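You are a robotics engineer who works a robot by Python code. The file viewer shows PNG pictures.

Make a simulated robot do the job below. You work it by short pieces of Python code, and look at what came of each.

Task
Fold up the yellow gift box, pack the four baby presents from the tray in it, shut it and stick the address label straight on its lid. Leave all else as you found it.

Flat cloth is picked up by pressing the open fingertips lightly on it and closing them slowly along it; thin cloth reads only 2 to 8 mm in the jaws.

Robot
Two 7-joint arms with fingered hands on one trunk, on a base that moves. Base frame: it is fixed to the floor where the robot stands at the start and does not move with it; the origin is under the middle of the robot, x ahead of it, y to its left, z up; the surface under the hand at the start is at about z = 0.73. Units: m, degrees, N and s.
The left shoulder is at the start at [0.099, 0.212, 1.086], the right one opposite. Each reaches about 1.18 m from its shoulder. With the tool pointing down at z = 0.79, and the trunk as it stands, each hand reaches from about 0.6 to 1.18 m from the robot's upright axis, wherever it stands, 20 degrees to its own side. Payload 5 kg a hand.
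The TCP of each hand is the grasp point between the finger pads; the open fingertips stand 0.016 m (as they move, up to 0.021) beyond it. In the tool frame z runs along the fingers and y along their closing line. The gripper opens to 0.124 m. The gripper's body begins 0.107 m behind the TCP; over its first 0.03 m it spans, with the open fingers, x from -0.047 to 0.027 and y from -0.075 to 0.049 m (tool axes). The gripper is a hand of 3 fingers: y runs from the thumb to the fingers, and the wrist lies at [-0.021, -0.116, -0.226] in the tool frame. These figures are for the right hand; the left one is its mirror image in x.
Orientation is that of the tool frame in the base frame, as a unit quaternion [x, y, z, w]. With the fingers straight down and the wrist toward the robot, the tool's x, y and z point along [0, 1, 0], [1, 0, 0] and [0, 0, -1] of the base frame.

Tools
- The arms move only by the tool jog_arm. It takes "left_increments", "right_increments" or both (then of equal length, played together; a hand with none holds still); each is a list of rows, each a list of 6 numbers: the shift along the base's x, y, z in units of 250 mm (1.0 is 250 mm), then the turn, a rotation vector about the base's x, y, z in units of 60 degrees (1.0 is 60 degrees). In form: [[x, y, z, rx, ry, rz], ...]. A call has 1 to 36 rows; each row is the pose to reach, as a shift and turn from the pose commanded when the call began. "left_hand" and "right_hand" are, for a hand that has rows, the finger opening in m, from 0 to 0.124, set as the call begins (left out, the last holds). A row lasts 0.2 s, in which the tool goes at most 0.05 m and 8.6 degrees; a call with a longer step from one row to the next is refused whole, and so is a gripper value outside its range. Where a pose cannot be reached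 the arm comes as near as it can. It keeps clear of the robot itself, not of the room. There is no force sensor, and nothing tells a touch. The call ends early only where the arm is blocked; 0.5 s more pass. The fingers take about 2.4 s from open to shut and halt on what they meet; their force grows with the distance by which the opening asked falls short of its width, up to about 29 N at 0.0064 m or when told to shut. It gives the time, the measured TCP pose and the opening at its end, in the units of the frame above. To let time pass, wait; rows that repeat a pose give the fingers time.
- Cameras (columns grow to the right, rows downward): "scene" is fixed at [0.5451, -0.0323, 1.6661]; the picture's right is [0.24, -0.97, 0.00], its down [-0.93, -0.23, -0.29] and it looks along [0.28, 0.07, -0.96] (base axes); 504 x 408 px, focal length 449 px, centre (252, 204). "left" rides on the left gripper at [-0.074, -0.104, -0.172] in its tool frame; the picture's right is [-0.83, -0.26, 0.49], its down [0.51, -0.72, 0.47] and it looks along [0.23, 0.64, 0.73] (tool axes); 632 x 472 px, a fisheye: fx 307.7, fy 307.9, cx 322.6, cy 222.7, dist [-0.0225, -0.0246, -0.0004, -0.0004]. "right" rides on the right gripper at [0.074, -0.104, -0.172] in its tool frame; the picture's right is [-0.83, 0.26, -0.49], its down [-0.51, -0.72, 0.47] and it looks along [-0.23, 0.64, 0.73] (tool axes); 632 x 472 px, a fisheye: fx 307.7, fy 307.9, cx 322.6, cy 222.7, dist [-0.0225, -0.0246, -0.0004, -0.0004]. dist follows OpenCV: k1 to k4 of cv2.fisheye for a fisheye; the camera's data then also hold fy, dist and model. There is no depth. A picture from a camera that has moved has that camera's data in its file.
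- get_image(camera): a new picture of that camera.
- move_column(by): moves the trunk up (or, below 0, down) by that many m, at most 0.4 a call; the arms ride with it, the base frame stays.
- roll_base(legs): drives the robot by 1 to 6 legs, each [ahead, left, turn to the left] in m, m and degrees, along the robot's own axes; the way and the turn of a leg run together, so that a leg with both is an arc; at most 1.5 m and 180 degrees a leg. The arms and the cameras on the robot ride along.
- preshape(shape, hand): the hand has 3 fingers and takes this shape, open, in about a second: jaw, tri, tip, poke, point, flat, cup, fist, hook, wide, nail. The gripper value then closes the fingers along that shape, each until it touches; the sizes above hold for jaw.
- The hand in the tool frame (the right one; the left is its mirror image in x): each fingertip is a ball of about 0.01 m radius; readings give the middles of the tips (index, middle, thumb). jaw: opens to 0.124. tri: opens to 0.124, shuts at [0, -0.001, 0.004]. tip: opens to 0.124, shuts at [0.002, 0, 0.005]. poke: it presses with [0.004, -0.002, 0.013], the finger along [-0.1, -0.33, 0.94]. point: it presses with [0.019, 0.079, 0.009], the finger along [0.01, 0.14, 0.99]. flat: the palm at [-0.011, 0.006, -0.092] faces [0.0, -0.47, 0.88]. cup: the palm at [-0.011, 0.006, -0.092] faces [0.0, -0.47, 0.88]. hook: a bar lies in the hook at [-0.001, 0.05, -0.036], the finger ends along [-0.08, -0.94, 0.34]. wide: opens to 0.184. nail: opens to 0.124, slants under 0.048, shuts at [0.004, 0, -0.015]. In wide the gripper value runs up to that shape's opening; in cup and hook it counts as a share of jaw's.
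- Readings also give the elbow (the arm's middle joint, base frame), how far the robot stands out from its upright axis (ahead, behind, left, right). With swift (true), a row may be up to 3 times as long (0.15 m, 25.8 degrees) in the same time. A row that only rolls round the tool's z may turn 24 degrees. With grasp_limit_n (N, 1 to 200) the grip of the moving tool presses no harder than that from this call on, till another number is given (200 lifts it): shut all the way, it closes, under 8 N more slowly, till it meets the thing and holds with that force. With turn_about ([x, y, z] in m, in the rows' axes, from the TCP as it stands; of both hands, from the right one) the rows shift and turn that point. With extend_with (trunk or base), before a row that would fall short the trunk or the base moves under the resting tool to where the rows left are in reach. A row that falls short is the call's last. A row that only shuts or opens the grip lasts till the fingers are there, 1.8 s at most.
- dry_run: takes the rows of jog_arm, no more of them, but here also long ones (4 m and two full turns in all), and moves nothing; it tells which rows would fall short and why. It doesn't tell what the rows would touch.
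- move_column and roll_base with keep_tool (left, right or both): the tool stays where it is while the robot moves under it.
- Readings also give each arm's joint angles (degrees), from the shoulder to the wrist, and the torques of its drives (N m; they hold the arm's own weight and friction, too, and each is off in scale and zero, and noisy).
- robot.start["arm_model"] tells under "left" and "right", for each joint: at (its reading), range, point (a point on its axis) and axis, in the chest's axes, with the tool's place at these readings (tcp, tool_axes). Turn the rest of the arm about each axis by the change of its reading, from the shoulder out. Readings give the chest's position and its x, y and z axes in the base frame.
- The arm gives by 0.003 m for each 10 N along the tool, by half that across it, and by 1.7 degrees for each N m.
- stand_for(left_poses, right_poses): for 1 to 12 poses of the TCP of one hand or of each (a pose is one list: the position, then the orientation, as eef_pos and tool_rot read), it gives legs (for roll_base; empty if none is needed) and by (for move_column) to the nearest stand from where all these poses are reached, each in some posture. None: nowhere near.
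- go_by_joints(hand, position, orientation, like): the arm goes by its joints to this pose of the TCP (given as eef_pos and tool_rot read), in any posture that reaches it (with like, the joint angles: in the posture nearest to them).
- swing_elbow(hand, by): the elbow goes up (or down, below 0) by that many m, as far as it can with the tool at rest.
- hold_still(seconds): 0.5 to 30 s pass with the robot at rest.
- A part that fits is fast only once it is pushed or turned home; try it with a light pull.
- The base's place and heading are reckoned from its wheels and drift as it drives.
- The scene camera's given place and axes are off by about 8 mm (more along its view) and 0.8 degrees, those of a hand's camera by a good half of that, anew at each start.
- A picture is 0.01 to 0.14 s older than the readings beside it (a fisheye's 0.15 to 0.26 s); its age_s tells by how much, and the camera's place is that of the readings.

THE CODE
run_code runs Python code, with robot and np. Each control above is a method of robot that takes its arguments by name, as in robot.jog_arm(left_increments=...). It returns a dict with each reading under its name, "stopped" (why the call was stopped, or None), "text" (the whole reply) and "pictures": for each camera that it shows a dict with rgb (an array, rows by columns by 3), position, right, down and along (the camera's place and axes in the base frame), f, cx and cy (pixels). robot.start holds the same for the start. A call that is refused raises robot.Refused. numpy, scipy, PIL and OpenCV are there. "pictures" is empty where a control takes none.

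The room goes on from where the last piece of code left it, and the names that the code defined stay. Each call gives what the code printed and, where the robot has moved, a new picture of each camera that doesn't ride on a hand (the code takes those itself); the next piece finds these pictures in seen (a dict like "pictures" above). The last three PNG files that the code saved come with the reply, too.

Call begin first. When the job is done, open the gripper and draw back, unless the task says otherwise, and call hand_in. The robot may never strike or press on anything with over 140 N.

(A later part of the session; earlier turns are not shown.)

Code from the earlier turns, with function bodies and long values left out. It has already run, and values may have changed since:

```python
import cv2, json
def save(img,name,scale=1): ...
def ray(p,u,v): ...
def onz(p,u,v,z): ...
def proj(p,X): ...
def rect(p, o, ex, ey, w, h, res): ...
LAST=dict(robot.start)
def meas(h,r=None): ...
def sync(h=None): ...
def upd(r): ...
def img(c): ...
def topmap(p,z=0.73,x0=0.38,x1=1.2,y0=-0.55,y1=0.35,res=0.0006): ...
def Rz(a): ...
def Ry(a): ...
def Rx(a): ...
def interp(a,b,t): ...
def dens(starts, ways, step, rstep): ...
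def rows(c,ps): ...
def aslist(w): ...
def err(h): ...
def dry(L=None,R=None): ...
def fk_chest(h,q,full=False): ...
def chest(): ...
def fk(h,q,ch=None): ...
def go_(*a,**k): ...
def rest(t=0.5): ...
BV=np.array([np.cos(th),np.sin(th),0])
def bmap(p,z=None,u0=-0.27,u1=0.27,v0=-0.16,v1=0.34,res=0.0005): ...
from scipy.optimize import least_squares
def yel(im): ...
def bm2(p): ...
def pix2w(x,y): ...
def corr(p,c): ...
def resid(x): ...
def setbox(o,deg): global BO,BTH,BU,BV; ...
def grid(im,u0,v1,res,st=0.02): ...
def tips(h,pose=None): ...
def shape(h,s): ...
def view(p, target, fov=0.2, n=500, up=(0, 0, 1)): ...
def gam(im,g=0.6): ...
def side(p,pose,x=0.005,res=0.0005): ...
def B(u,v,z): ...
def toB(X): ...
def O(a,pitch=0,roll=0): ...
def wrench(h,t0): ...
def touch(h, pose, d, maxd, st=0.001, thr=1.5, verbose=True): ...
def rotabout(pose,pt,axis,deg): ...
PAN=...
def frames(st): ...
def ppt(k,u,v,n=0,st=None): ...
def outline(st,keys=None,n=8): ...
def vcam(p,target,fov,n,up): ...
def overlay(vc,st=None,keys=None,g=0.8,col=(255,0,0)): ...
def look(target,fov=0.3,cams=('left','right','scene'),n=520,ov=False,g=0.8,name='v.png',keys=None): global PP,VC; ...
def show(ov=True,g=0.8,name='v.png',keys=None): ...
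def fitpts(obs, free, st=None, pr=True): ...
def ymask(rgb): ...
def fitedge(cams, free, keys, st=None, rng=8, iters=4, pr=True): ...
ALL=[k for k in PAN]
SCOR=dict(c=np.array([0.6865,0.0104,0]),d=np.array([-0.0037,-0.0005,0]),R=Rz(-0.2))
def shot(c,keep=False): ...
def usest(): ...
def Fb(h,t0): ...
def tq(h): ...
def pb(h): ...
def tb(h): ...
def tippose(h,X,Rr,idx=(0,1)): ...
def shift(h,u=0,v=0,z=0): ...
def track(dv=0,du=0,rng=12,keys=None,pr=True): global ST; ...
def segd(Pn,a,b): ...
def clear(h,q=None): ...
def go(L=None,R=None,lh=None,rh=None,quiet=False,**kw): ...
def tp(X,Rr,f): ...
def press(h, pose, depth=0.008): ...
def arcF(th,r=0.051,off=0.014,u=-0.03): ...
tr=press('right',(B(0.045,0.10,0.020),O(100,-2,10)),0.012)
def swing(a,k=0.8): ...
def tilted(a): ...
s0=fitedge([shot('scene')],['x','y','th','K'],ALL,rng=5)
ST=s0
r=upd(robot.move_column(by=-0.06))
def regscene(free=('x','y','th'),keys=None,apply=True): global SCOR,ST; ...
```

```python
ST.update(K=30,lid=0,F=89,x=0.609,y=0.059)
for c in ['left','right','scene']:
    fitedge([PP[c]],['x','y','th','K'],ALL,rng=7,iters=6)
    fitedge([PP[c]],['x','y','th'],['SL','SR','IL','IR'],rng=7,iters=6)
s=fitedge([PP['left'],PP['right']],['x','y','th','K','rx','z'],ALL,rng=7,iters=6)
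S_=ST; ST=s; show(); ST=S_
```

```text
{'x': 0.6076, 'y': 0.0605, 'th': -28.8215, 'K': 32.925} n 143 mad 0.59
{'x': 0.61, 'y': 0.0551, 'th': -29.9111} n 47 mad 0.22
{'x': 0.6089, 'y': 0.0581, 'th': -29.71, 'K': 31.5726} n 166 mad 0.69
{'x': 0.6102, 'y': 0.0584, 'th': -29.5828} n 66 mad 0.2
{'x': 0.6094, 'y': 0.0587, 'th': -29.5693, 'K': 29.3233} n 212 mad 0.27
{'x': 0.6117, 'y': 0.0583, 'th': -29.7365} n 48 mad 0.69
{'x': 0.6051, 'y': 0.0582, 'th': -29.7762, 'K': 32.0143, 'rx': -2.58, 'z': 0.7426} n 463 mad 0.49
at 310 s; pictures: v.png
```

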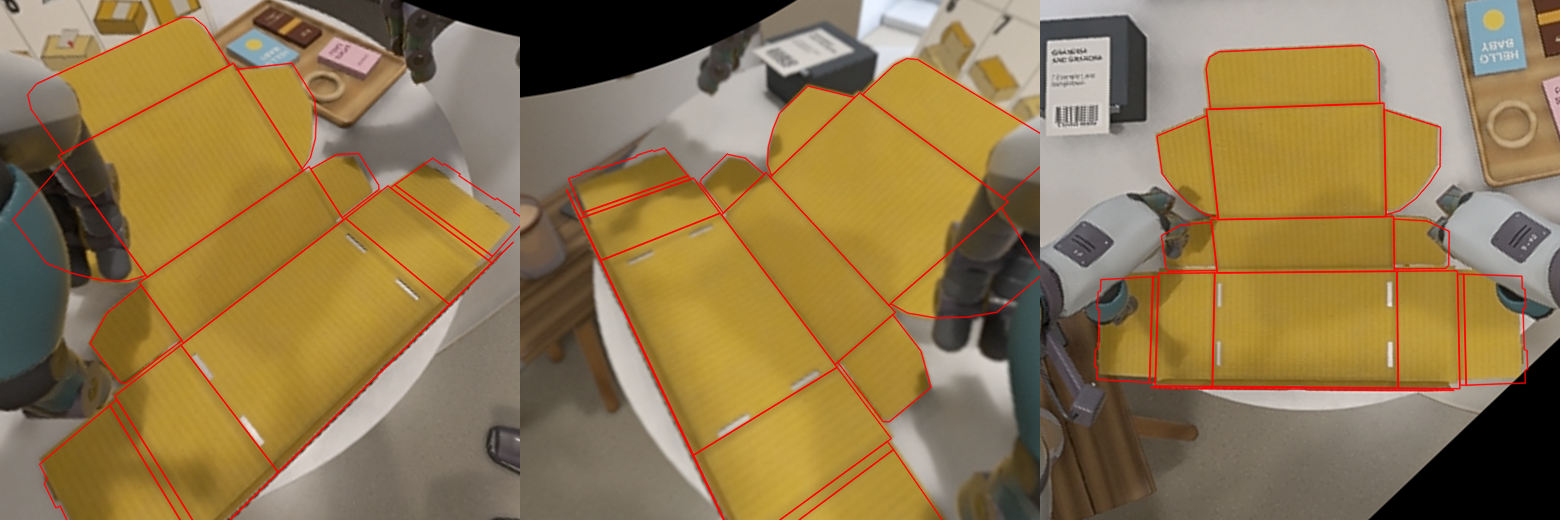

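```python
def fitedge(cams,free,keys=None,st=None,rng=8,iters=4,pr=True,minb=90):
    st=dict(st or ST); keys=keys or ALL; sc=np.array([0.001 if k in ('x','y','z') else 1. for k in free])
    Ms=[(ymask(c['rgb']),c['rgb'].min(2).astype(np.float32)) for c in cams]
    for it in range(iters):
        Fm=frames(st); E=[]; ol=outline(st,None,6); sil=[]
        for c in cams:
            m=np.zeros(c['rgb'].shape[:2],np.uint8)
            for k,X in ol.items(): cv2.fillPoly(m,[(proj(c,X)*16).astype(np.int32)],1,cv2.LINE_8,4)
            sil.append(m)
        for k in keys:
            pl=np.array(PAN[k][3],float); cen=pl.mean(0)
            for i in range(len(pl)):
                a,b=pl[i],pl[(i+1)%len(pl)]; Ln=np.linalg.norm(b-a)
                if Ln<14: continue
                for t in np.arange(4,Ln-3,5)/Ln:
                    m=a+(b-a)*t; X=Fm[k][1]+np.c_[[m,m+(b-a)/Ln,cen],np.zeros(3)]@Fm[k][0].T/1000
                    for c,(M,Bm),sl in zip(cams,Ms,sil):
                        if ((X[0]-c['position'])@c['along'])<0.02: continue
                        q=proj(c,X); d=q[1]-q[0]; nn=np.array([d[1],-d[0]])/np.linalg.norm(d)
                        if nn@(q[2]-q[0])>0: nn=-nn
                        ss=np.arange(-rng,rng+.01,0.25); pts=(q[0]+ss[:,None]*nn).astype(np.float32)
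                        if pts.min()<1 or pts[:,0].max()>M.shape[1]-2 or pts[:,1].max()>M.shape[0]-2: continue
                        if any(sl[int(round(w[1])),int(round(w[0]))] for w in (q[0]+2.2*nn,pts[-1])): continue
                        y=cv2.remap(M,pts[None,:,0],pts[None,:,1],cv2.INTER_LINEAR)[0]; br=cv2.remap(Bm,pts[None,:,0],pts[None,:,1],cv2.INTER_LINEAR)[0]
                        if y[:4].min()<0.75 or y[-4:].max()>0.25 or br[-4:].min()<minb: continue
                        cr=np.where((y[:-1]>=0.5)&(y[1:]<0.5))[0]
                        if len(cr)!=1: continue
                        j=cr[0]; s0=ss[j]+0.25*(y[j]-0.5)/(y[j]-y[j+1])
                        E.append((c,k,np.r_[m,0]/1000,q[0]+s0*nn,nn))
        if len(E)<5: print('few edges',len(E)); return st
        x0=np.array([st[k] for k in free])/sc
        G={}
        for c,k,m,q,nn in E: G.setdefault((id(c),k),[c,k,[],[],[]]); g=G[(id(c),k)]; g[2].append(m); g[3].append(q); g[4].append(nn)
        G=[(c,k,np.array(m),np.array(q),np.array(nn)) for c,k,m,q,nn in G.values()]
        def f(x):
            s=dict(st); s.update(zip(free,x*sc)); Fm=frames(s)
            return np.r_[np.concatenate([((proj(c,Fm[k][1]+m@Fm[k][0].T)-q)*nn).sum(1) for c,k,m,q,nn in G]),0.05*(x-x0)]
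        r=least_squares(f,x0,loss='soft_l1',f_scale=0.5); st.update(zip(free,r.x*sc)); rng=max(3.5,rng*0.7)
    if pr: print({k:round(float(st[k]),4) for k in free},'n',len(E),'mad',np.median(np.abs(r.fun[:len(E)])).round(2))
    return st
for c in ['left','right','scene']:
    fitedge([PP[c]],['x','y','th','K'],ALL,rng=7,iters=6)
s=fitedge([PP['left'],PP['right']],['x','y','th','K','rx','z'],ALL,rng=7,iters=6)
s=fitedge([PP['left'],PP['right'],PP['scene']],['x','y','th','K','rx','z','lid','F'],ALL,rng=7,iters=6)
S_=ST; ST=s; show(); ST=S_
```

```text
{'x': 0.6093, 'y': 0.0598, 'th': -29.5378, 'K': 32.3292} n 123 mad 0.57
{'x': 0.6088, 'y': 0.0577, 'th': -29.701, 'K': 31.7635} n 155 mad 0.67
{'x': 0.6096, 'y': 0.0588, 'th': -29.6293, 'K': 29.5015} n 190 mad 0.23
{'x': 0.61, 'y': 0.0573, 'th': -29.671, 'K': 29.8847, 'rx': 2.059, 'z': 0.7283} n 277 mad 0.24
{'x': 0.6106, 'y': 0.0574, 'th': -29.7427, 'K': 30.2132, 'rx': 1.4939, 'z': 0.729, 'lid': 0.0385, 'F': 88.1769} n 468 mad 0.27
at 310 s; pictures: v.png
```

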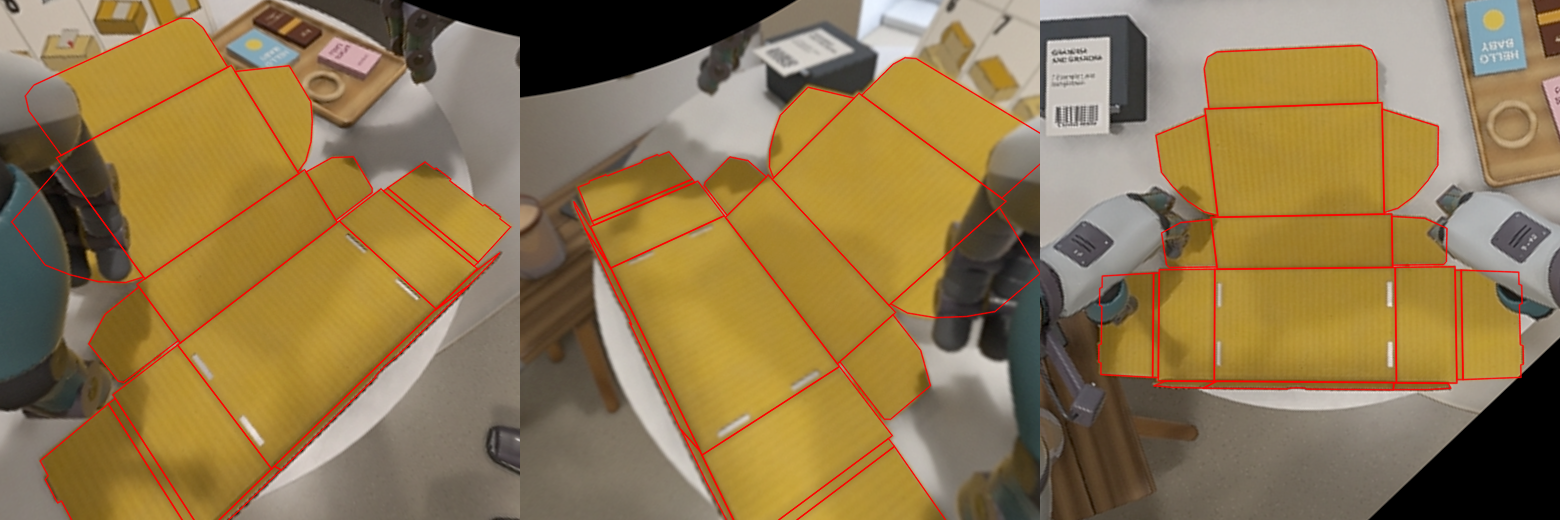

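```python
ST.update(x=0.6100,y=0.0580,th=-29.7,K=31,lid=0,F=88.5,rx=0,z=0.7313); usest()
go(L=(B(0.0,-0.09,0.12),O(-5,-8)),R=(B(0.26,0.10,0.15),O(80,-10,0)),lh=0.124,grasp_limit_n=200)
shape('right','point'); print(LAST['left_fingertips'],LAST['right_fingertips'])
FR=np.array(LAST['right_fingertips'][0])
go(L=tippose('left',B(0.012,-0.016,0.04),O(-3,-8)))
tl=press('left',tippose('left',B(0.012,-0.016,0.0135),O(-3,-8)),0.010)
def arcK(th,r,u,off=0.012):
    t=np.radians(th); return B(u,0.067+r*np.cos(t)+off*np.sin(t),0.001+r*np.sin(t)-off*np.cos(t))
Rr=O(98,-25,15)
print(dry(R=[tp(B(0.2,0.2,0.06),Rr,FR),tp(B(0.135,0.2,0.04),Rr,FR),tp(arcK(50,0.13,0.12),Rr,FR),tp(arcK(85,0.12,0.09),Rr,FR),tp(arcK(50,0.052,0.06),O(110,-25,25),FR)]))
```

```text
l pos [0.532  0.101  0.8494] err [ 0.2 -1.6 -0.6] [-0.2 -0.   0.1] gap 0.1177 q [ 68  41 -42 139  41 -81  29] elb [0.25 0.55 0.85]
r pos [ 0.5676 -0.2172  0.8786] err [-0.4  0.2 -1.4] [ 0.   0.1 -0.2] gap 0.0602 q [ 53  87 -28 132  85 -39  -2] elb [ 0.17 -0.66  1.12]
[[-0.009, 0.069, 0.0052], [0.0144, 0.0707, 0.0047], [-0.0007, -0.0722, 0.0017]] [[0.0177, 0.0787, -0.001], [-0.0145, -0.0105, -0.0632], [0.024, 0.0533, -0.0288]]
l pos [0.5294 0.0904 0.7659] err [-0.5 -0.6  0.7] [-0.   0.1 -0.4] gap 0.1177 q [ 60  40 -46 135  31 -74  28] elb [0.21 0.54 0.81]
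press left [ 1.  -2.2 12.6] lag [-1.6 -1.4  6.1] tips [[25.3, -18.8, 11.2], [0.9, -15.1, 12.8], [9.8, -157.9, -9.3]]
every row is in reach
right fingertips at the last pose, as now bent (base frame): [[0.674, -0.05, 0.761], [0.716, -0.157, 0.769], [0.676, -0.1, 0.773]]
at 317 s; pictures: scene
```

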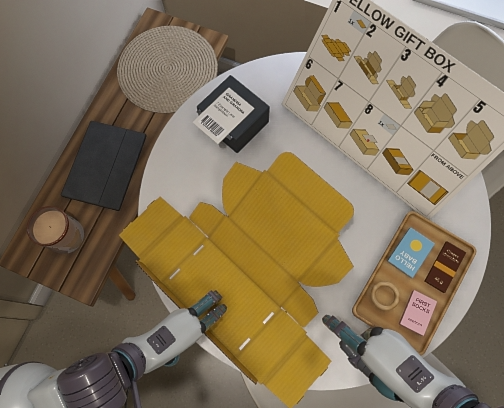

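```python
go(L=shift('left',z=-0.005),step=0.003,quiet=True); print(Fb('left',tl),tb('left'))
go(R=[tp(B(0.21,0.19,0.10),Rr,FR),tp(B(0.185,0.2,0.055),Rr,FR)]); print(tb('right'),clear('right'))
go(R=[tp(B(0.16,0.2,0.042),Rr,FR),tp(B(0.135,0.2,0.042),Rr,FR)],step=0.008); print(tb('right'),clear('right'))
look(B(0.12,0.17,0.05),[0.3,0.3,0.5],ov=False)
```

```text
[ 0.8 -3.7 19.6] [[  24.6  -18.6   11.1]
 [  -0.3  -14.    11.9]
 [   8.9 -157.3  -11.5]]
r pos [ 0.6832 -0.2734  0.7463] err [ 1.  -1.3 -0.4] [-0.1  0.1  0.1] gap 0.0 q [ 58  60 -29  86 125 -67 -66] elb [ 0.25 -0.57  0.92]
[[186.7 200.2  53.2]
 [282.  264.6  70.6]
 [236.1 210.8  66. ]] ('chair', 0.058)
r pos [ 0.708  -0.2307  0.7324] err [ 1.  -2.  -1.3] [-0.2  0.2  0.1] gap 0.0 q [ 62  55 -32  84 121 -66 -63] elb [ 0.28 -0.54  0.9 ]
NEAR right ('chair', 0.033)
[[137.3 200.5  39.2]
 [232.5 265.   56.8]
 [186.6 211.2  52.1]] ('chair', 0.033)
at 325 s; pictures: scene, v.png
```

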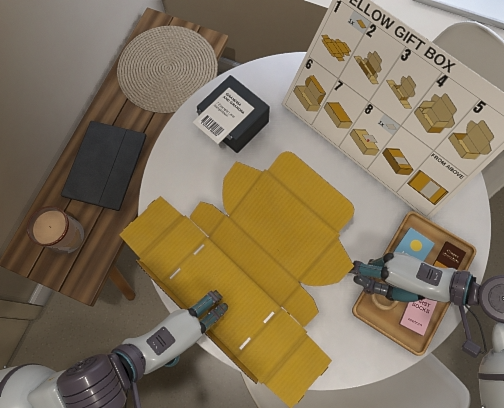

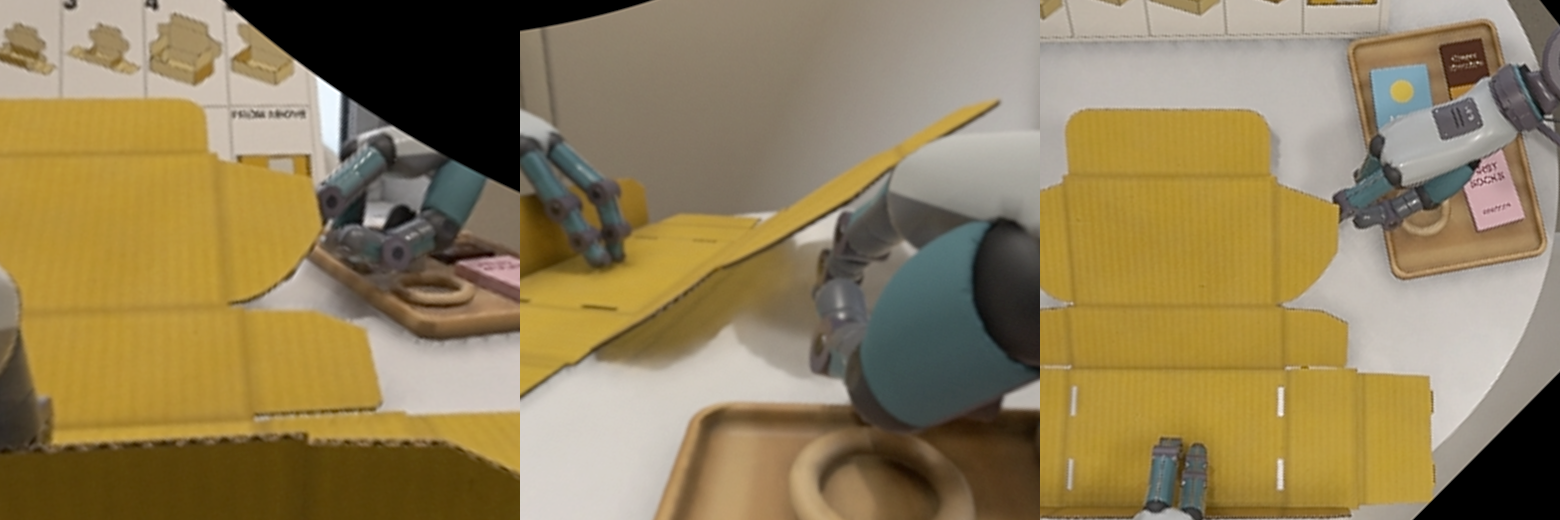

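```python
r=upd(robot.swing_elbow(hand='right',by=0.08)); print(r['stopped'],LAST['right_elbow'],clear('right'),err('right'))
ims=[]
seq=[(17,0.138,0.133),(25,0.135,0.128),(35,0.13,0.12),(45,0.125,0.11),(55,0.12,0.10),(65,0.115,0.09),(75,0.11,0.085),(85,0.11,0.08),(92,0.11,0.08)]
for part in [seq[:3],seq[3:6],seq[6:]]:
    go(R=[tp(arcK(*a),Rr,FR) for a in part],step=0.007); print(clear('right'),Fb('left',tl))
    ims.append(overlay(vcam(shot('right'),B(0.0,0.1,0.08),0.45,520,(0,0,1)),dict(ST,K=part[-1][0]),['base','K','lid','tuck']))
save(np.hstack(ims),'v.png')
```

```text
None [0.3057, -0.5784, 0.9872] ('chair', 0.062) (array([ 0.9217, -2.3236, -1.0126]), array([-0.0557,  0.1362,  0.0915]))
r pos [ 0.698  -0.2047  0.7553] err [ 0.6  1.2 -2.1] [-0.1  0.   0.1] gap 0.1188 q [ 80  64 -62  89 138 -53 -69] elb [ 0.3  -0.58  1.  ]
('chair', 0.075) [ 0.  -0.  19.1]
r pos [ 0.6658 -0.154   0.7905] err [ 0.4 -0.8 -1.4] [-0.1  0.2 -0.1] gap 0.1188 q [ 82  66 -63  99 134 -47 -61] elb [ 0.29 -0.59  1.01]
('chair', 0.095) [-1.2 -1.7 22.1]
r pos [ 0.6265 -0.1199  0.8022] err [ 0.7 -0.9 -0.9] [-0.2  0.2 -0.4] gap 0.1188 q [ 81  68 -64 108 130 -41 -55] elb [ 0.29 -0.6   1.02]
('chair', 0.101) [-0.9 -2.2 20.8]
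at 336 s; pictures: scene, v.png
```

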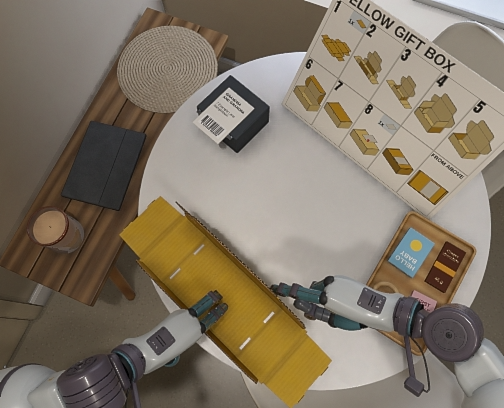

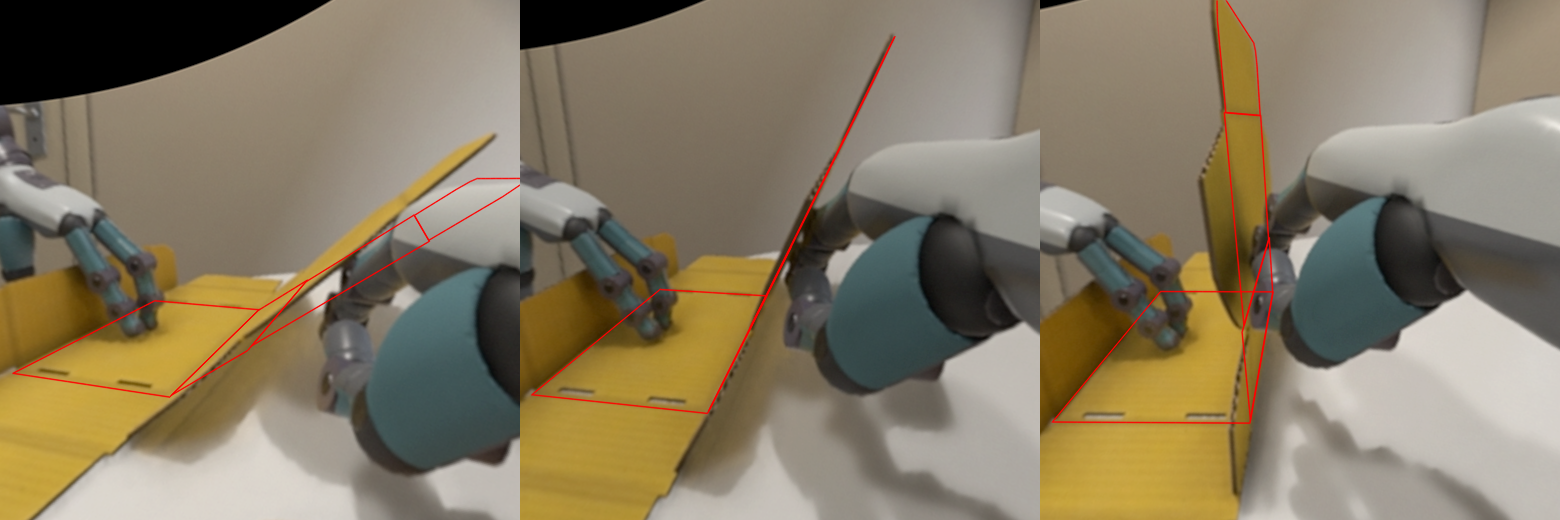

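```python
R2=O(106,-20,18)
go(R=[tp(arcK(a,0.11,0.08),Rr,FR) for a in [80,70,60,52]]+[tp(arcK(50,0.075,0.06,0.016),R2,FR),tp(arcK(52,0.053,0.04,0.014),R2,FR)],step=0.008); print(clear('right'),tb('right'))
ims=[]; prev=52
for th in [80,100,118]:
    go(R=[tp(arcK(a,0.053,0.04,0.012),R2,FR) for a in np.linspace(prev,th,6)[1:]],step=0.006); prev=th; print(clear('right'),Fb('left',tl))
    ims.append(overlay(vcam(shot('right'),B(0.05,0.04,0.08),0.40,520,(0,0,1)),dict(ST,K=th),['base','K','lid','tuck']))
save(np.hstack(ims),'v.png')
```

```text
r pos [ 0.6864 -0.1049  0.7298] err [ 1.   0.3 -1.4] [ 0.  -0.2  0.1] gap 0.0 q [ 86  55 -68  88 129 -57 -61] elb [ 0.36 -0.53  0.97]
('chair', 0.064) [[ 40.5 109.8  31.3]
 [122.7 189.2  55.4]
 [ 86.4 128.8  48.4]]
r pos [ 0.6667 -0.0936  0.7458] err [ 1.   0.4 -2.4] [-0.1 -0.1 -0.2] gap 0.119 q [ 86  57 -68  93 128 -54 -58] elb [ 0.35 -0.54  0.98]
('chair', 0.074) [ 0.5  0.3 20.4]
r pos [ 0.6533 -0.0864  0.751 ] err [ 3.6 -1.5 -1.3] [-0.   0.  -0.5] gap 0.0 q [ 86  58 -68  96 127 -52 -56] elb [ 0.35 -0.55  0.98]
('chair', 0.079) [-0.8 -1.7 22.6]
r pos [ 0.6356 -0.0766  0.7498] err [ 0.6 -0.1 -0.7] [ 0.1 -0.1 -0.5] gap 0.0 q [ 85  58 -69  99 126 -50 -55] elb [ 0.34 -0.55  0.98]
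('chair', 0.076) [-0.5  0.3 20.9]
at 348 s; pictures: scene, v.png
```

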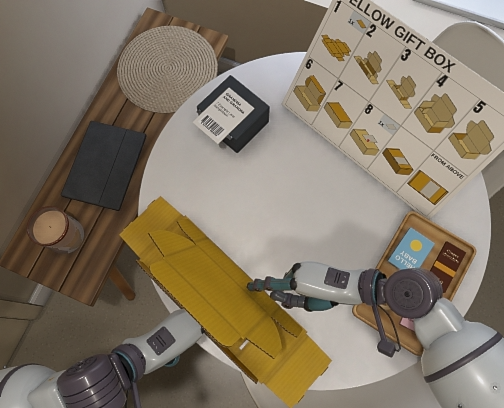

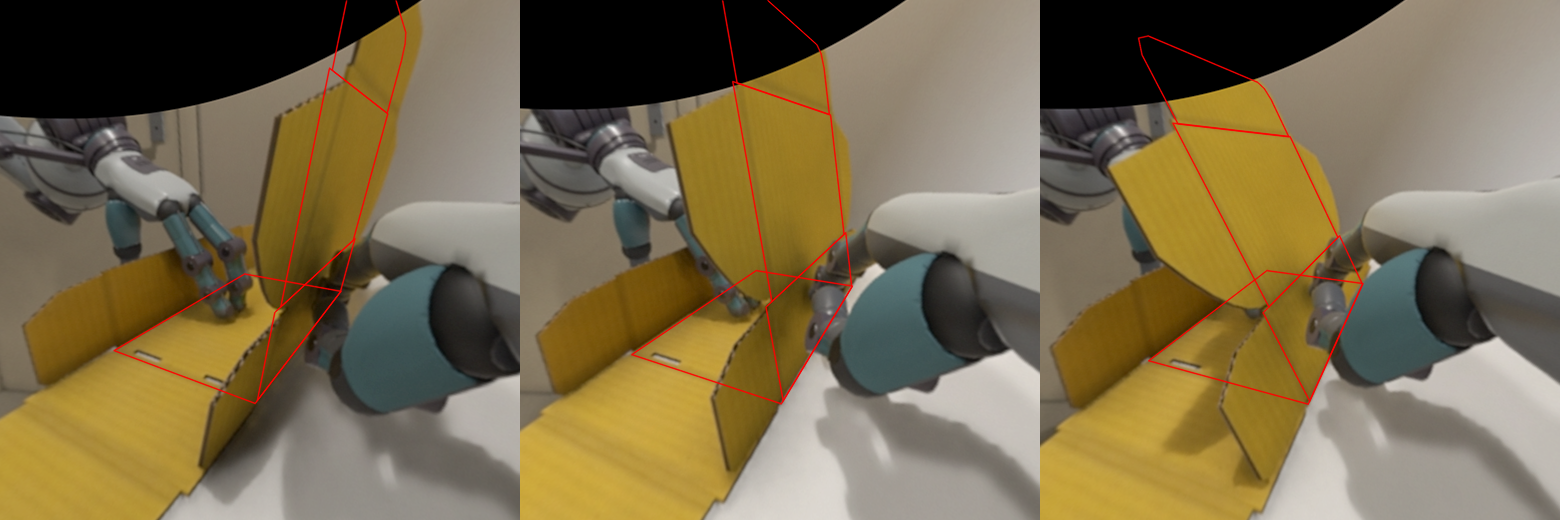

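```python
go(R=[tp(arcK(a,0.053,0.04,0.012),R2,FR) for a in np.linspace(118,136,6)[1:]],step=0.005); print(Fb('left',tl))
ims=[overlay(vcam(shot('right'),B(0.05,0.02,0.07),0.35,520,(0,0,1)),dict(ST,K=136),['base','K','lid','tuck'])]
go(R=[tp(arcK(a,0.053,0.04,0.012),R2,FR) for a in np.linspace(136,85,8)[1:]]+[tp(B(0.07,0.11,0.065),R2,FR)],step=0.007,quiet=True)
rest(1)
ims.append(overlay(vcam(shot('right'),B(0.05,0.04,0.08),0.40,520,(0,0,1)),dict(ST,K=90),['base','K','lid','tuck']))
ims.append(overlay(vcam(shot('left'),B(0.05,0.04,0.1),0.45,520,(0,0,1)),dict(ST,K=90)))
save(np.hstack(ims),'v.png')
```

```text
r pos [ 0.6245 -0.0707  0.7416] err [ 2.9 -1.9 -1.9] [ 0.4  0.  -0.5] gap 0.0 q [ 84  58 -69 101 126 -49 -55] elb [ 0.34 -0.55  0.98]
[-0.2  0.8 20.1]
at 356 s; pictures: scene, v.png
```

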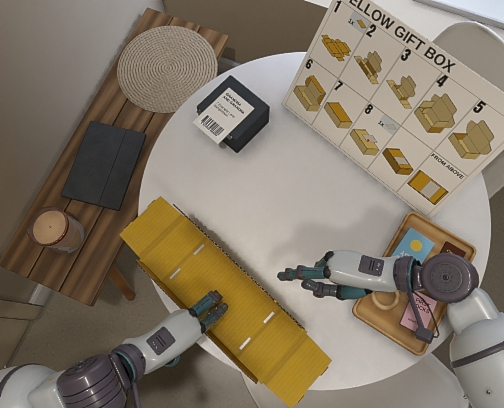

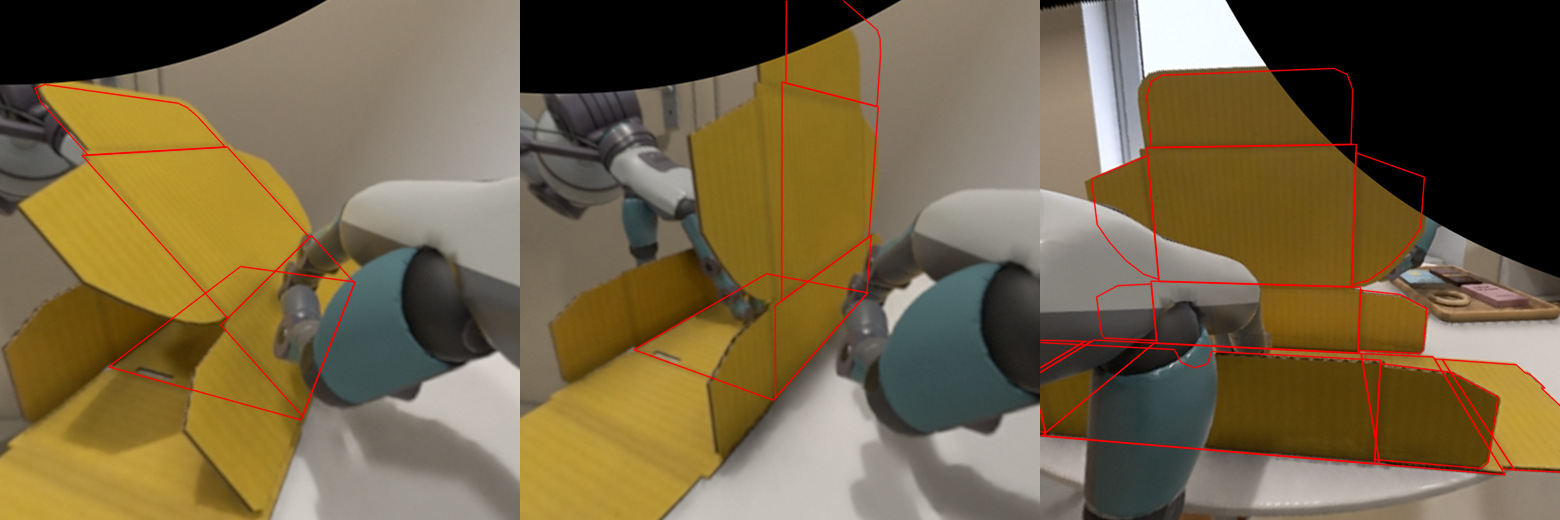

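```python
def measK():
    global ST
    ST=fitedge([shot('left'),shot('right'),shot('scene')],['K','lid'],['lid','tuck','wL','wR','eKL','eKR'],rng=6,iters=5,minb=50)
ST['K']=95; measK()
R3=O(65,-25,0)
go(R=[tp(B(0.20,0.11,0.11),R2,FR),tp(B(0.20,0.02,0.11),R3,FR),tp(B(0.075,0.02,0.11),R3,FR)]); print(clear('right'))
def arcKi(th,r,u): return arcK(th,r,u,-0.012)
for tgt in [84,72]:
    go(R=[tp(arcKi(a,0.10,0.075),R3,FR) for a in np.linspace(100,tgt,4)],step=0.006,quiet=True)
    ST['K']=tgt; print('pushed',tgt); measK()
    go(R=tp(B(0.075,0.02,0.11),R3,FR),step=0.008,quiet=True); rest(1)
    ST['K']=90; print('rest'); measK()
look(B(0.05,0.04,0.1),[0.45,0.4,0.55],ov=True)
```

```text
{'K': 92.1639, 'lid': 2.7865} n 241 mad 0.63
NOTE ['right hand out of reach, approached as far as the arm can: row 14 (row 14: joint 4 at its end (1 is at the shoulder); short by 0.009 m and 3.0 degrees)']
STOPPED None
right err [ -54.074  -112.6255   -2.6336] [0.6089 0.902  3.1086]
r pos [ 0.4885 -0.1851  0.8032] err [0. 0. 0.] [0. 0. 0.] gap 0.0 q [ 89  94 -91 144  -7 -20  79] elb [ 0.12 -0.66  1.14]
('chair', 0.104)
pushed 84
{'K': 80.4381, 'lid': 2.7756} n 226 mad 0.72
rest
{'K': 80.0087, 'lid': 19.1653} n 84 mad 0.54
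pushed 72
{'K': 70.913, 'lid': 2.0923} n 243 mad 0.62
rest
{'K': 76.1486, 'lid': 26.9157} n 83 mad 0.69
at 383 s; pictures: scene, v.png
```

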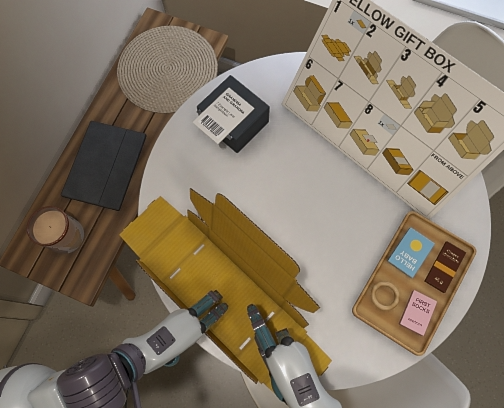

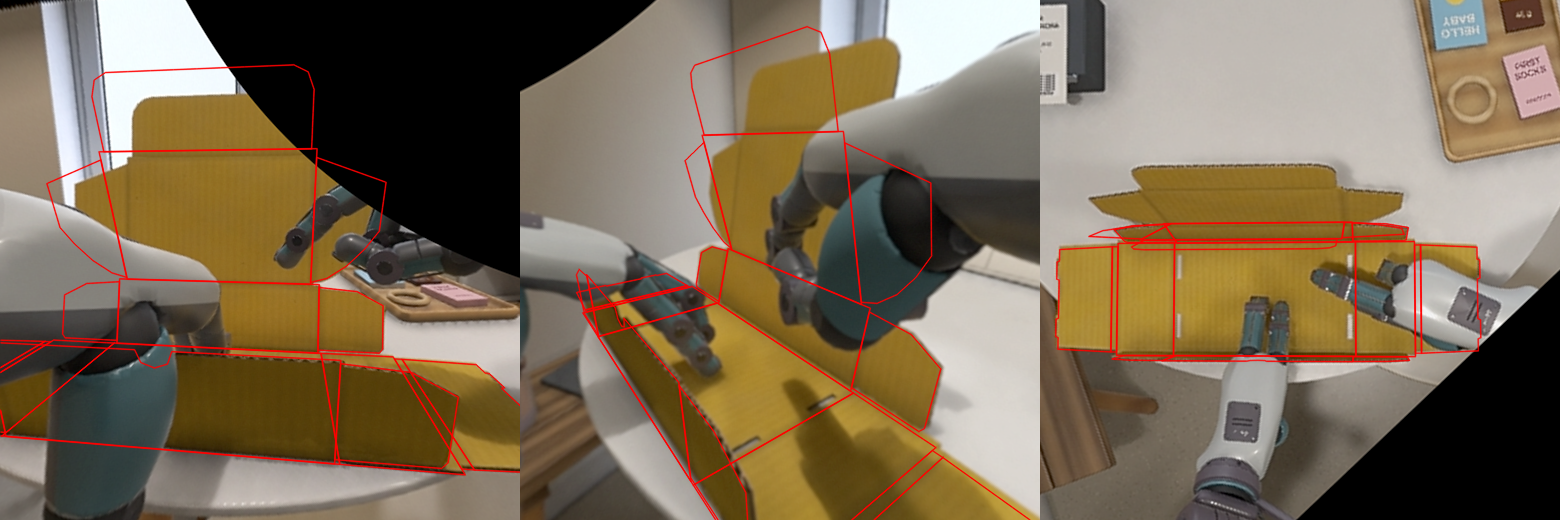

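```python
_go2=go
class Halt(Exception): pass
def go(*a,soft=False,**k):
    ok=_go2(*a,**k)
    if not ok and not soft: raise Halt('move stopped')
    return ok
ST.update(K=75,lid=2)
go(R=[tp(B(0.13,0.03,0.11),O(80,-15,0),FR),tp(B(0.21,0.06,0.10),O(90,-15,5),FR),tp(B(0.21,0.14,0.07),R2,FR),tp(B(0.12,0.13,0.05),R2,FR),tp(arcK(62,0.053,0.04,0.014),R2,FR)],step=0.02); print(clear('right'))
go(R=[tp(arcK(a,0.053,0.04,0.012),R2,FR) for a in np.linspace(62,138,14)[1:]],step=0.006); print(Fb('left',tl))
go(R=[tp(arcK(a,0.053,0.04,0.012),R2,FR) for a in np.linspace(138,85,9)[1:]]+[tp(B(0.07,0.11,0.055),R2,FR)],step=0.005,quiet=True)
rest(1); ST['K']=92; measK()
R4=O(95,-18,5)
go(R=tp(B(0.152,0.095,0.038),R4,FR),step=0.015); print(tb('right'))
look(B(0.1,0.04,0.05),[0.35,0.3,0.45],ov=True)
```

```text
r pos [ 0.6803 -0.1027  0.7391] err [ 0.5 -0.7  0.8] [-0.5 -0.2 -0.1] gap 0.0 q [104  57 -93  90 144 -48 -69] elb [ 0.39 -0.54  1.05]
('table', 0.093)
r pos [ 0.6218 -0.0696  0.7439] err [ 1.6 -1.6  1.5] [-0.1 -0.2 -0.7] gap 0.0 q [104  60 -95 102 140 -40 -64] elb [ 0.37 -0.56  1.05]
[ 1.2  0.9 20.4]
{'K': 92.9066, 'lid': 2.0788} n 247 mad 0.24
r pos [ 0.6043 -0.1954  0.7413] err [2.1 0.3 0. ] [-0.2 -0.2 -0.2] gap 0.119 q [102  78 -96 113 129 -26 -62] elb [ 0.25 -0.63  1.1 ]
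[[151.6  95.3  36. ]
 [250.2 142.3  74.6]
 [200.2  97.4  55.4]]
at 404 s; pictures: scene, v.png
```

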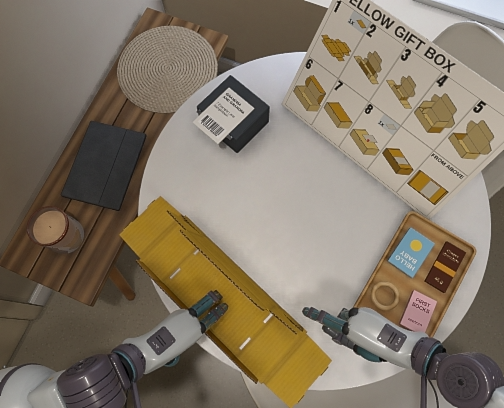

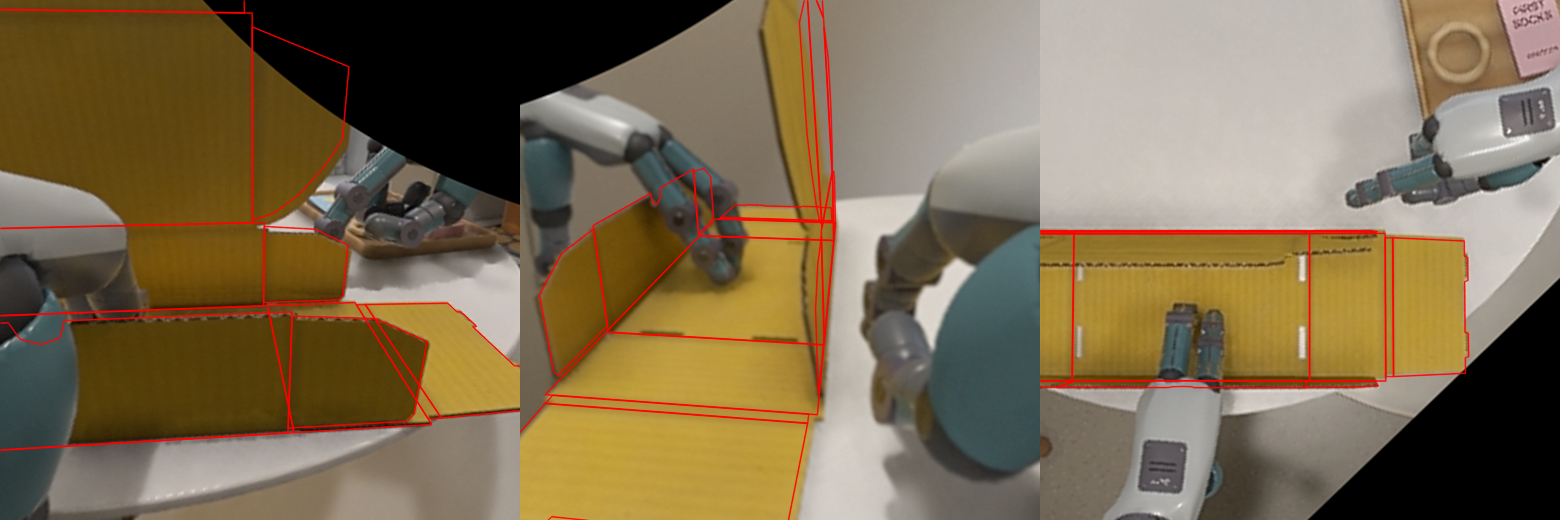

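```python
rest(2)
ST['K']=102; measK()
look(B(0.05,0.04,0.08),[0.45,0.4,0.45],ov=True)
```

```text
{'K': 99.4421, 'lid': -0.0963} n 179 mad 0.61
at 409 s; pictures: scene, v.png
```

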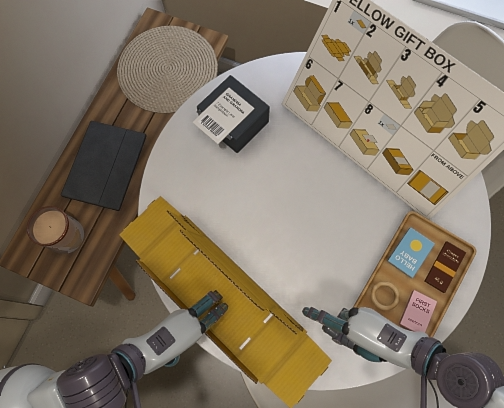

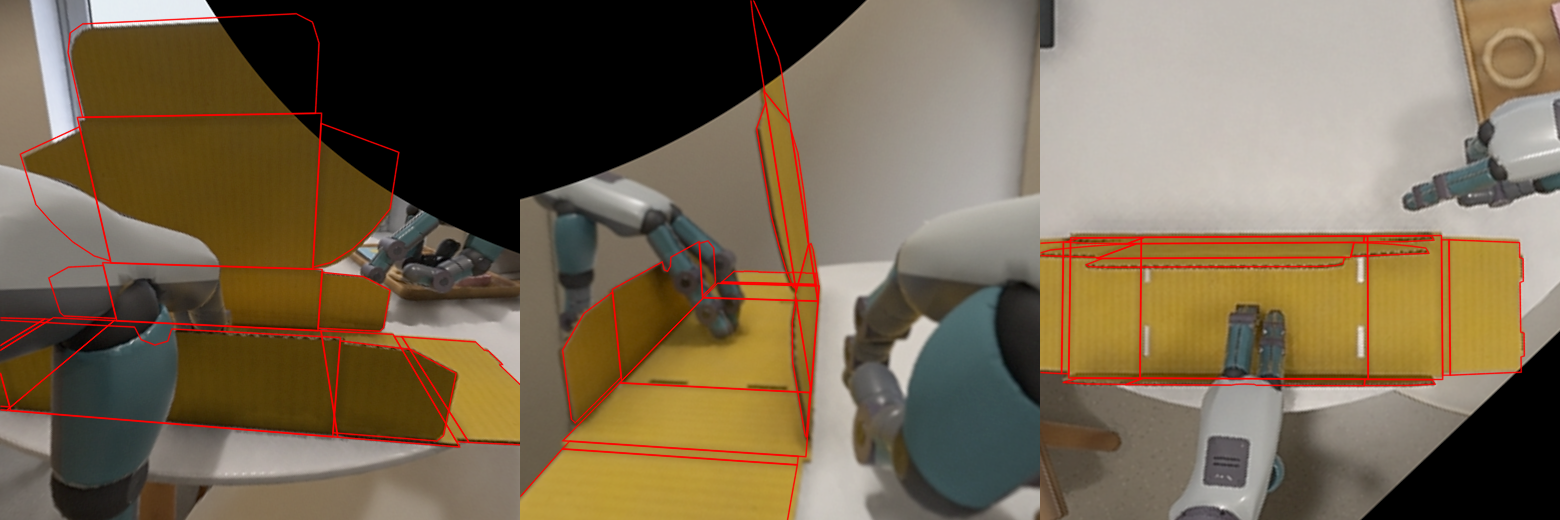

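```python
def scan(cams,k,vals,st=None):
    st=dict(st or ST); Ms=[2*ymask(c['rgb'])-1 for c in cams]; sc=[]
    for v in vals:
        st[k]=v; ol=outline(st,None,6); s=0
        for c,M in zip(cams,Ms):
            m=np.zeros(M.shape,np.uint8)
            for X in ol.values(): cv2.fillPoly(m,[(proj(c,X)*16).astype(np.int32)],1,cv2.LINE_8,4)
            s+=np.where(M>0,M,M*0.6)[m>0].sum()
        sc.append(s)
    return float(vals[int(np.argmax(sc))])
R3=O(78,-12,0)
go(R=[tp(B(0.19,0.10,0.10),R4,FR),tp(B(0.20,0.03,0.11),O(88,-12,0),FR),tp(B(0.13,0.012,0.11),R3,FR),tp(B(0.07,0.015,0.11),R3,FR)],step=0.02)
go(R=[tp(arcKi(a,0.10,0.07),R3,FR) for a in np.linspace(108,91,5)],step=0.005,quiet=True)
ims=[overlay(vcam(shot('scene'),B(0.0,0.05,0.1),0.35,520,BV),dict(ST,K=88,lid=0))]
go(R=tp(B(0.10,0.025,0.11),R3,FR),step=0.006,quiet=True); rest(1)
ims.append(overlay(vcam(shot('scene'),B(0.0,0.05,0.1),0.35,520,BV),dict(ST,K=91,lid=0)))
ims.append(overlay(vcam(shot('right'),B(0.0,0.05,0.1),0.35,520,(0,0,1)),dict(ST,K=91,lid=0)))
save(np.hstack(ims),'v.png')
```

```text
r pos [ 0.5505 -0.0793  0.8223] err [ 0.   0.  -0.4] [-0.4  0.2  0.1] gap 0.119 q [110  73 -95 138  46 -39  39] elb [ 0.29 -0.61  1.1 ]
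at 422 s; pictures: scene, v.png
```

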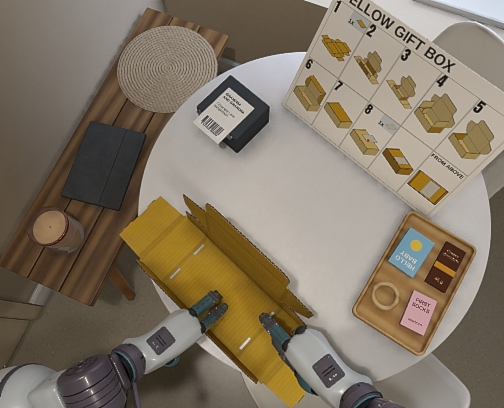

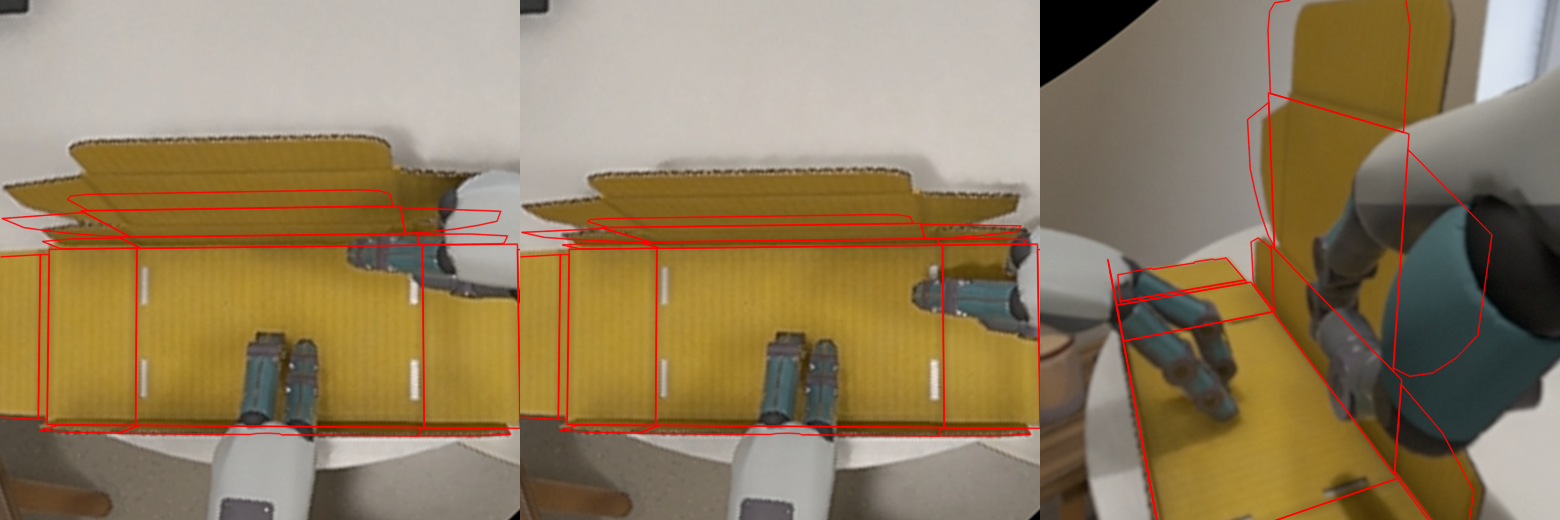

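```python
ST.update(K=85,lid=0)
go(R=[tp(B(0.13,0.02,0.11),O(80,-12,0),FR),tp(B(0.21,0.06,0.10),O(90,-15,5),FR),tp(B(0.21,0.14,0.07),R2,FR),tp(B(0.12,0.13,0.05),R2,FR),tp(arcK(65,0.053,0.04,0.014),R2,FR)],step=0.02,quiet=True)
def mK(): 
    cs=[shot('scene'),shot('right')]; k=scan(cs,'K',np.arange(70,110,1.0)); return k,cs
print('start',mK()[0]); ims=[]
for mx in [105,120,128]:
    go(R=[tp(arcK(a,0.053,0.04,0.012),R2,FR) for a in np.linspace(75,mx,9)],step=0.006,quiet=True)
    go(R=[tp(arcK(a,0.053,0.04,0.012),R2,FR) for a in np.linspace(mx,70,9)[1:]],step=0.005,quiet=True)
    rest(1); k,cs=mK(); print(mx,k); ims.append(overlay(vcam(cs[0],B(0.0,0.05,0.1),0.35,520,BV),dict(ST,K=k)))
    if k>=90: break
save(np.hstack(ims),'v.png')
```

```text
start 86.0
105 100.0
at 435 s; pictures: scene, v.png
```

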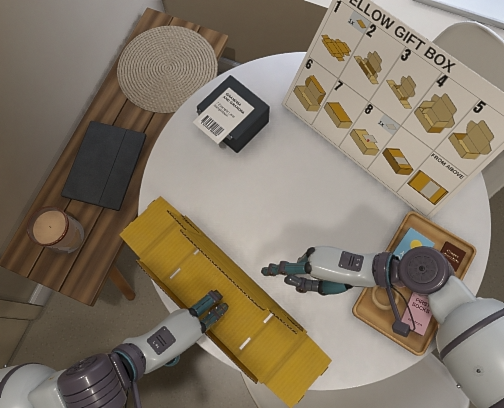

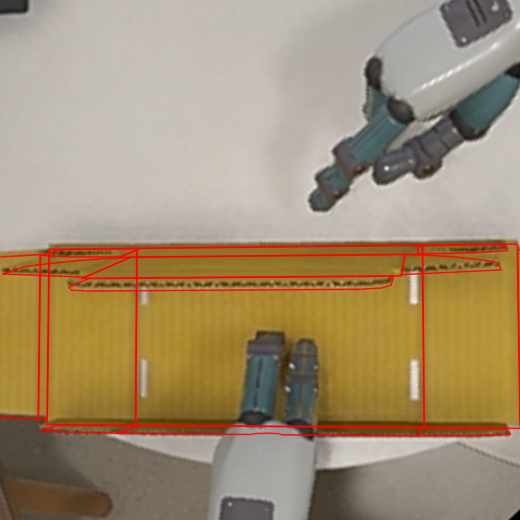

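```python
R5=O(85,-15,0)
go(R=[tp(B(0.12,0.13,0.05),R2,FR),tp(B(0.21,0.13,0.08),R2,FR),tp(B(0.21,0.06,0.12),O(90,-15,5),FR),tp(B(0.20,0.02,0.125),R5,FR),tp(B(0.125,0.02,0.125),R5,FR)],step=0.02,quiet=True)
go(R=[tp(arcKi(a,0.125,0.125),R5,FR) for a in np.linspace(104,91,4)],step=0.004,quiet=True)
go(R=[tp(B(0.125,0.03,0.125),R5,FR),tp(B(0.20,0.03,0.125),R5,FR)],step=0.01,quiet=True)
k,cs=mK(); print(k); ST['K']=k
go(R=[tp(B(0.21,0.06,0.11),O(90,-15,5),FR),tp(B(0.21,0.10,0.07),R4,FR),tp(B(0.152,0.095,0.036),R4,FR)],step=0.015)
look(B(0.1,0.04,0.05),[0.35,0.3,0.45],ov=True)
```

```text
91.0
r pos [ 0.6027 -0.1963  0.739 ] err [ 0.5 -0.6 -0.3] [-0.3  0.1 -0.4] gap 0.0 q [ 108   78 -101  113  131  -25  -62] elb [ 0.25 -0.63  1.1 ]
at 452 s; pictures: scene, v.png
```

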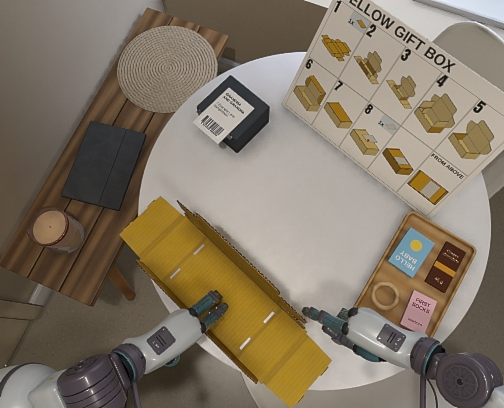

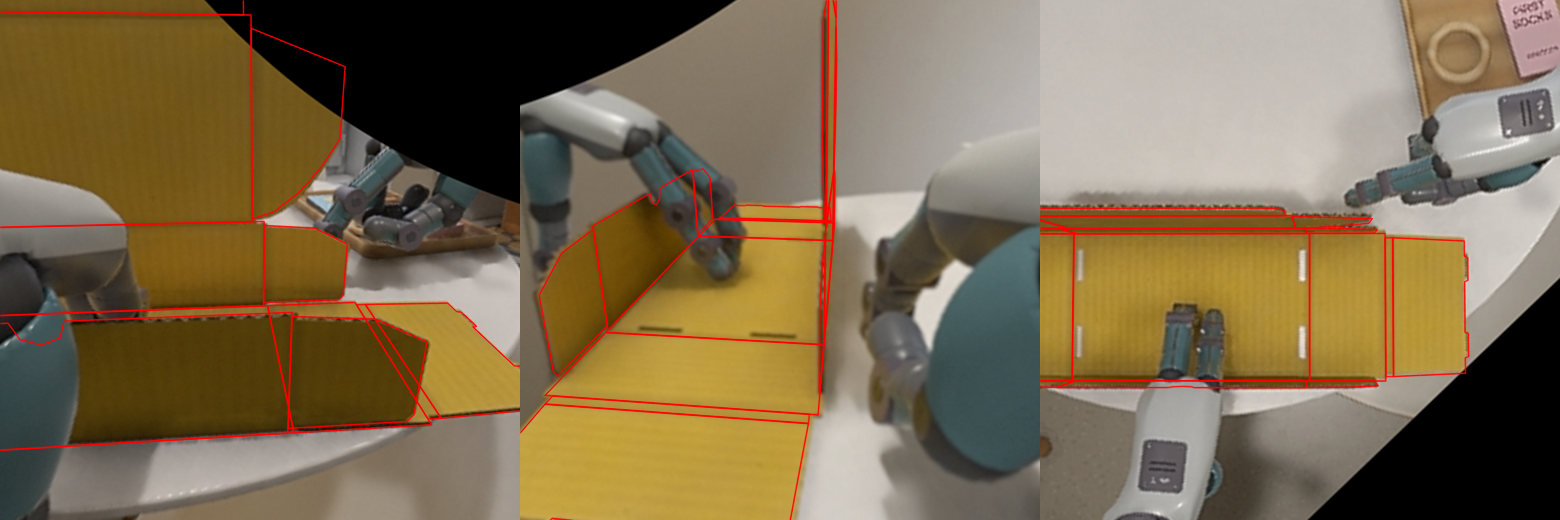

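```python
def arcE(phi,s,f,z,r=0.046,off=0.012):
    # s: +1 right, -1 left ; f: +1 back, -1 front
    t=np.radians(phi); return B(s*(0.105+r*np.cos(t)+off*np.sin(t)),f*(0.067-r*np.sin(t)+off*np.cos(t)),z)
def Rmix(Ra,Rb,t): return interp((np.zeros(3),Ra),(np.zeros(3),Rb),float(np.clip(t,0,1)))[1]
Re=O(78,-12,-8)
def eKR(phi): return tp(arcE(phi,1,1,0.035-0.008*np.clip((phi-70)/70,0,1)),Rmix(R4,Re,(phi-20)/80),FR)
print(dry(R=[eKR(a) for a in range(0,141,20)]))
ims=[]; prev=-15
for ph in [50,100,140]:
    go(R=[eKR(a) for a in np.linspace(prev,ph,8)[1:]],step=0.006); prev=ph; print(Fb('left',tl))
    ims.append(overlay(vcam(shot('left'),B(0.11,0.04,0.05),0.25,390,(0,0,1)),dict(ST,eKR=ph),['K','eKR','wR']))
go(R=[eKR(a) for a in np.linspace(140,65,9)[1:]],step=0.006,quiet=True)
go(R=shift('right',u=0.03,z=0.02),step=0.01,quiet=True)
ims.append(overlay(vcam(shot('scene'),B(0.1,0.03,0.05),0.25,390,BV),dict(ST,eKR=90),['base','K','eKR','wR','tuck']))
save(np.hstack(ims),'v.png')
```

```text
every row is in reach
right fingertips at the last pose, as now bent (base frame): [[0.596, -0.024, 0.757], [0.547, -0.112, 0.81], [0.558, -0.052, 0.78]]
r pos [ 0.553  -0.1634  0.7465] err [ 3.7 -3.   3.3] [ 0.7 -0.3 -1.2] gap 0.1188 q [ 118   81 -115  128   75  -14   -6] elb [ 0.23 -0.64  1.11]
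[-4.2 -3.5 26.1]
r pos [ 0.5362 -0.1191  0.7546] err [ 1.3 -3.4  8. ] [ 1.6 -1.  -0.9] gap 0.1188 q [102  76 -99 139  18 -37  50] elb [ 0.26 -0.63  1.08]
[-3.3 -1.8 18.7]
r pos [ 0.5574 -0.0967  0.7483] err [-0.5 -4.   6.2] [ 1.8 -1.1 -0.3] gap 0.0001 q [101  72 -98 136  20 -38  50] elb [ 0.29 -0.61  1.07]
[-9.7 -0.7 19. ]
at 468 s; pictures: scene, v.png
```

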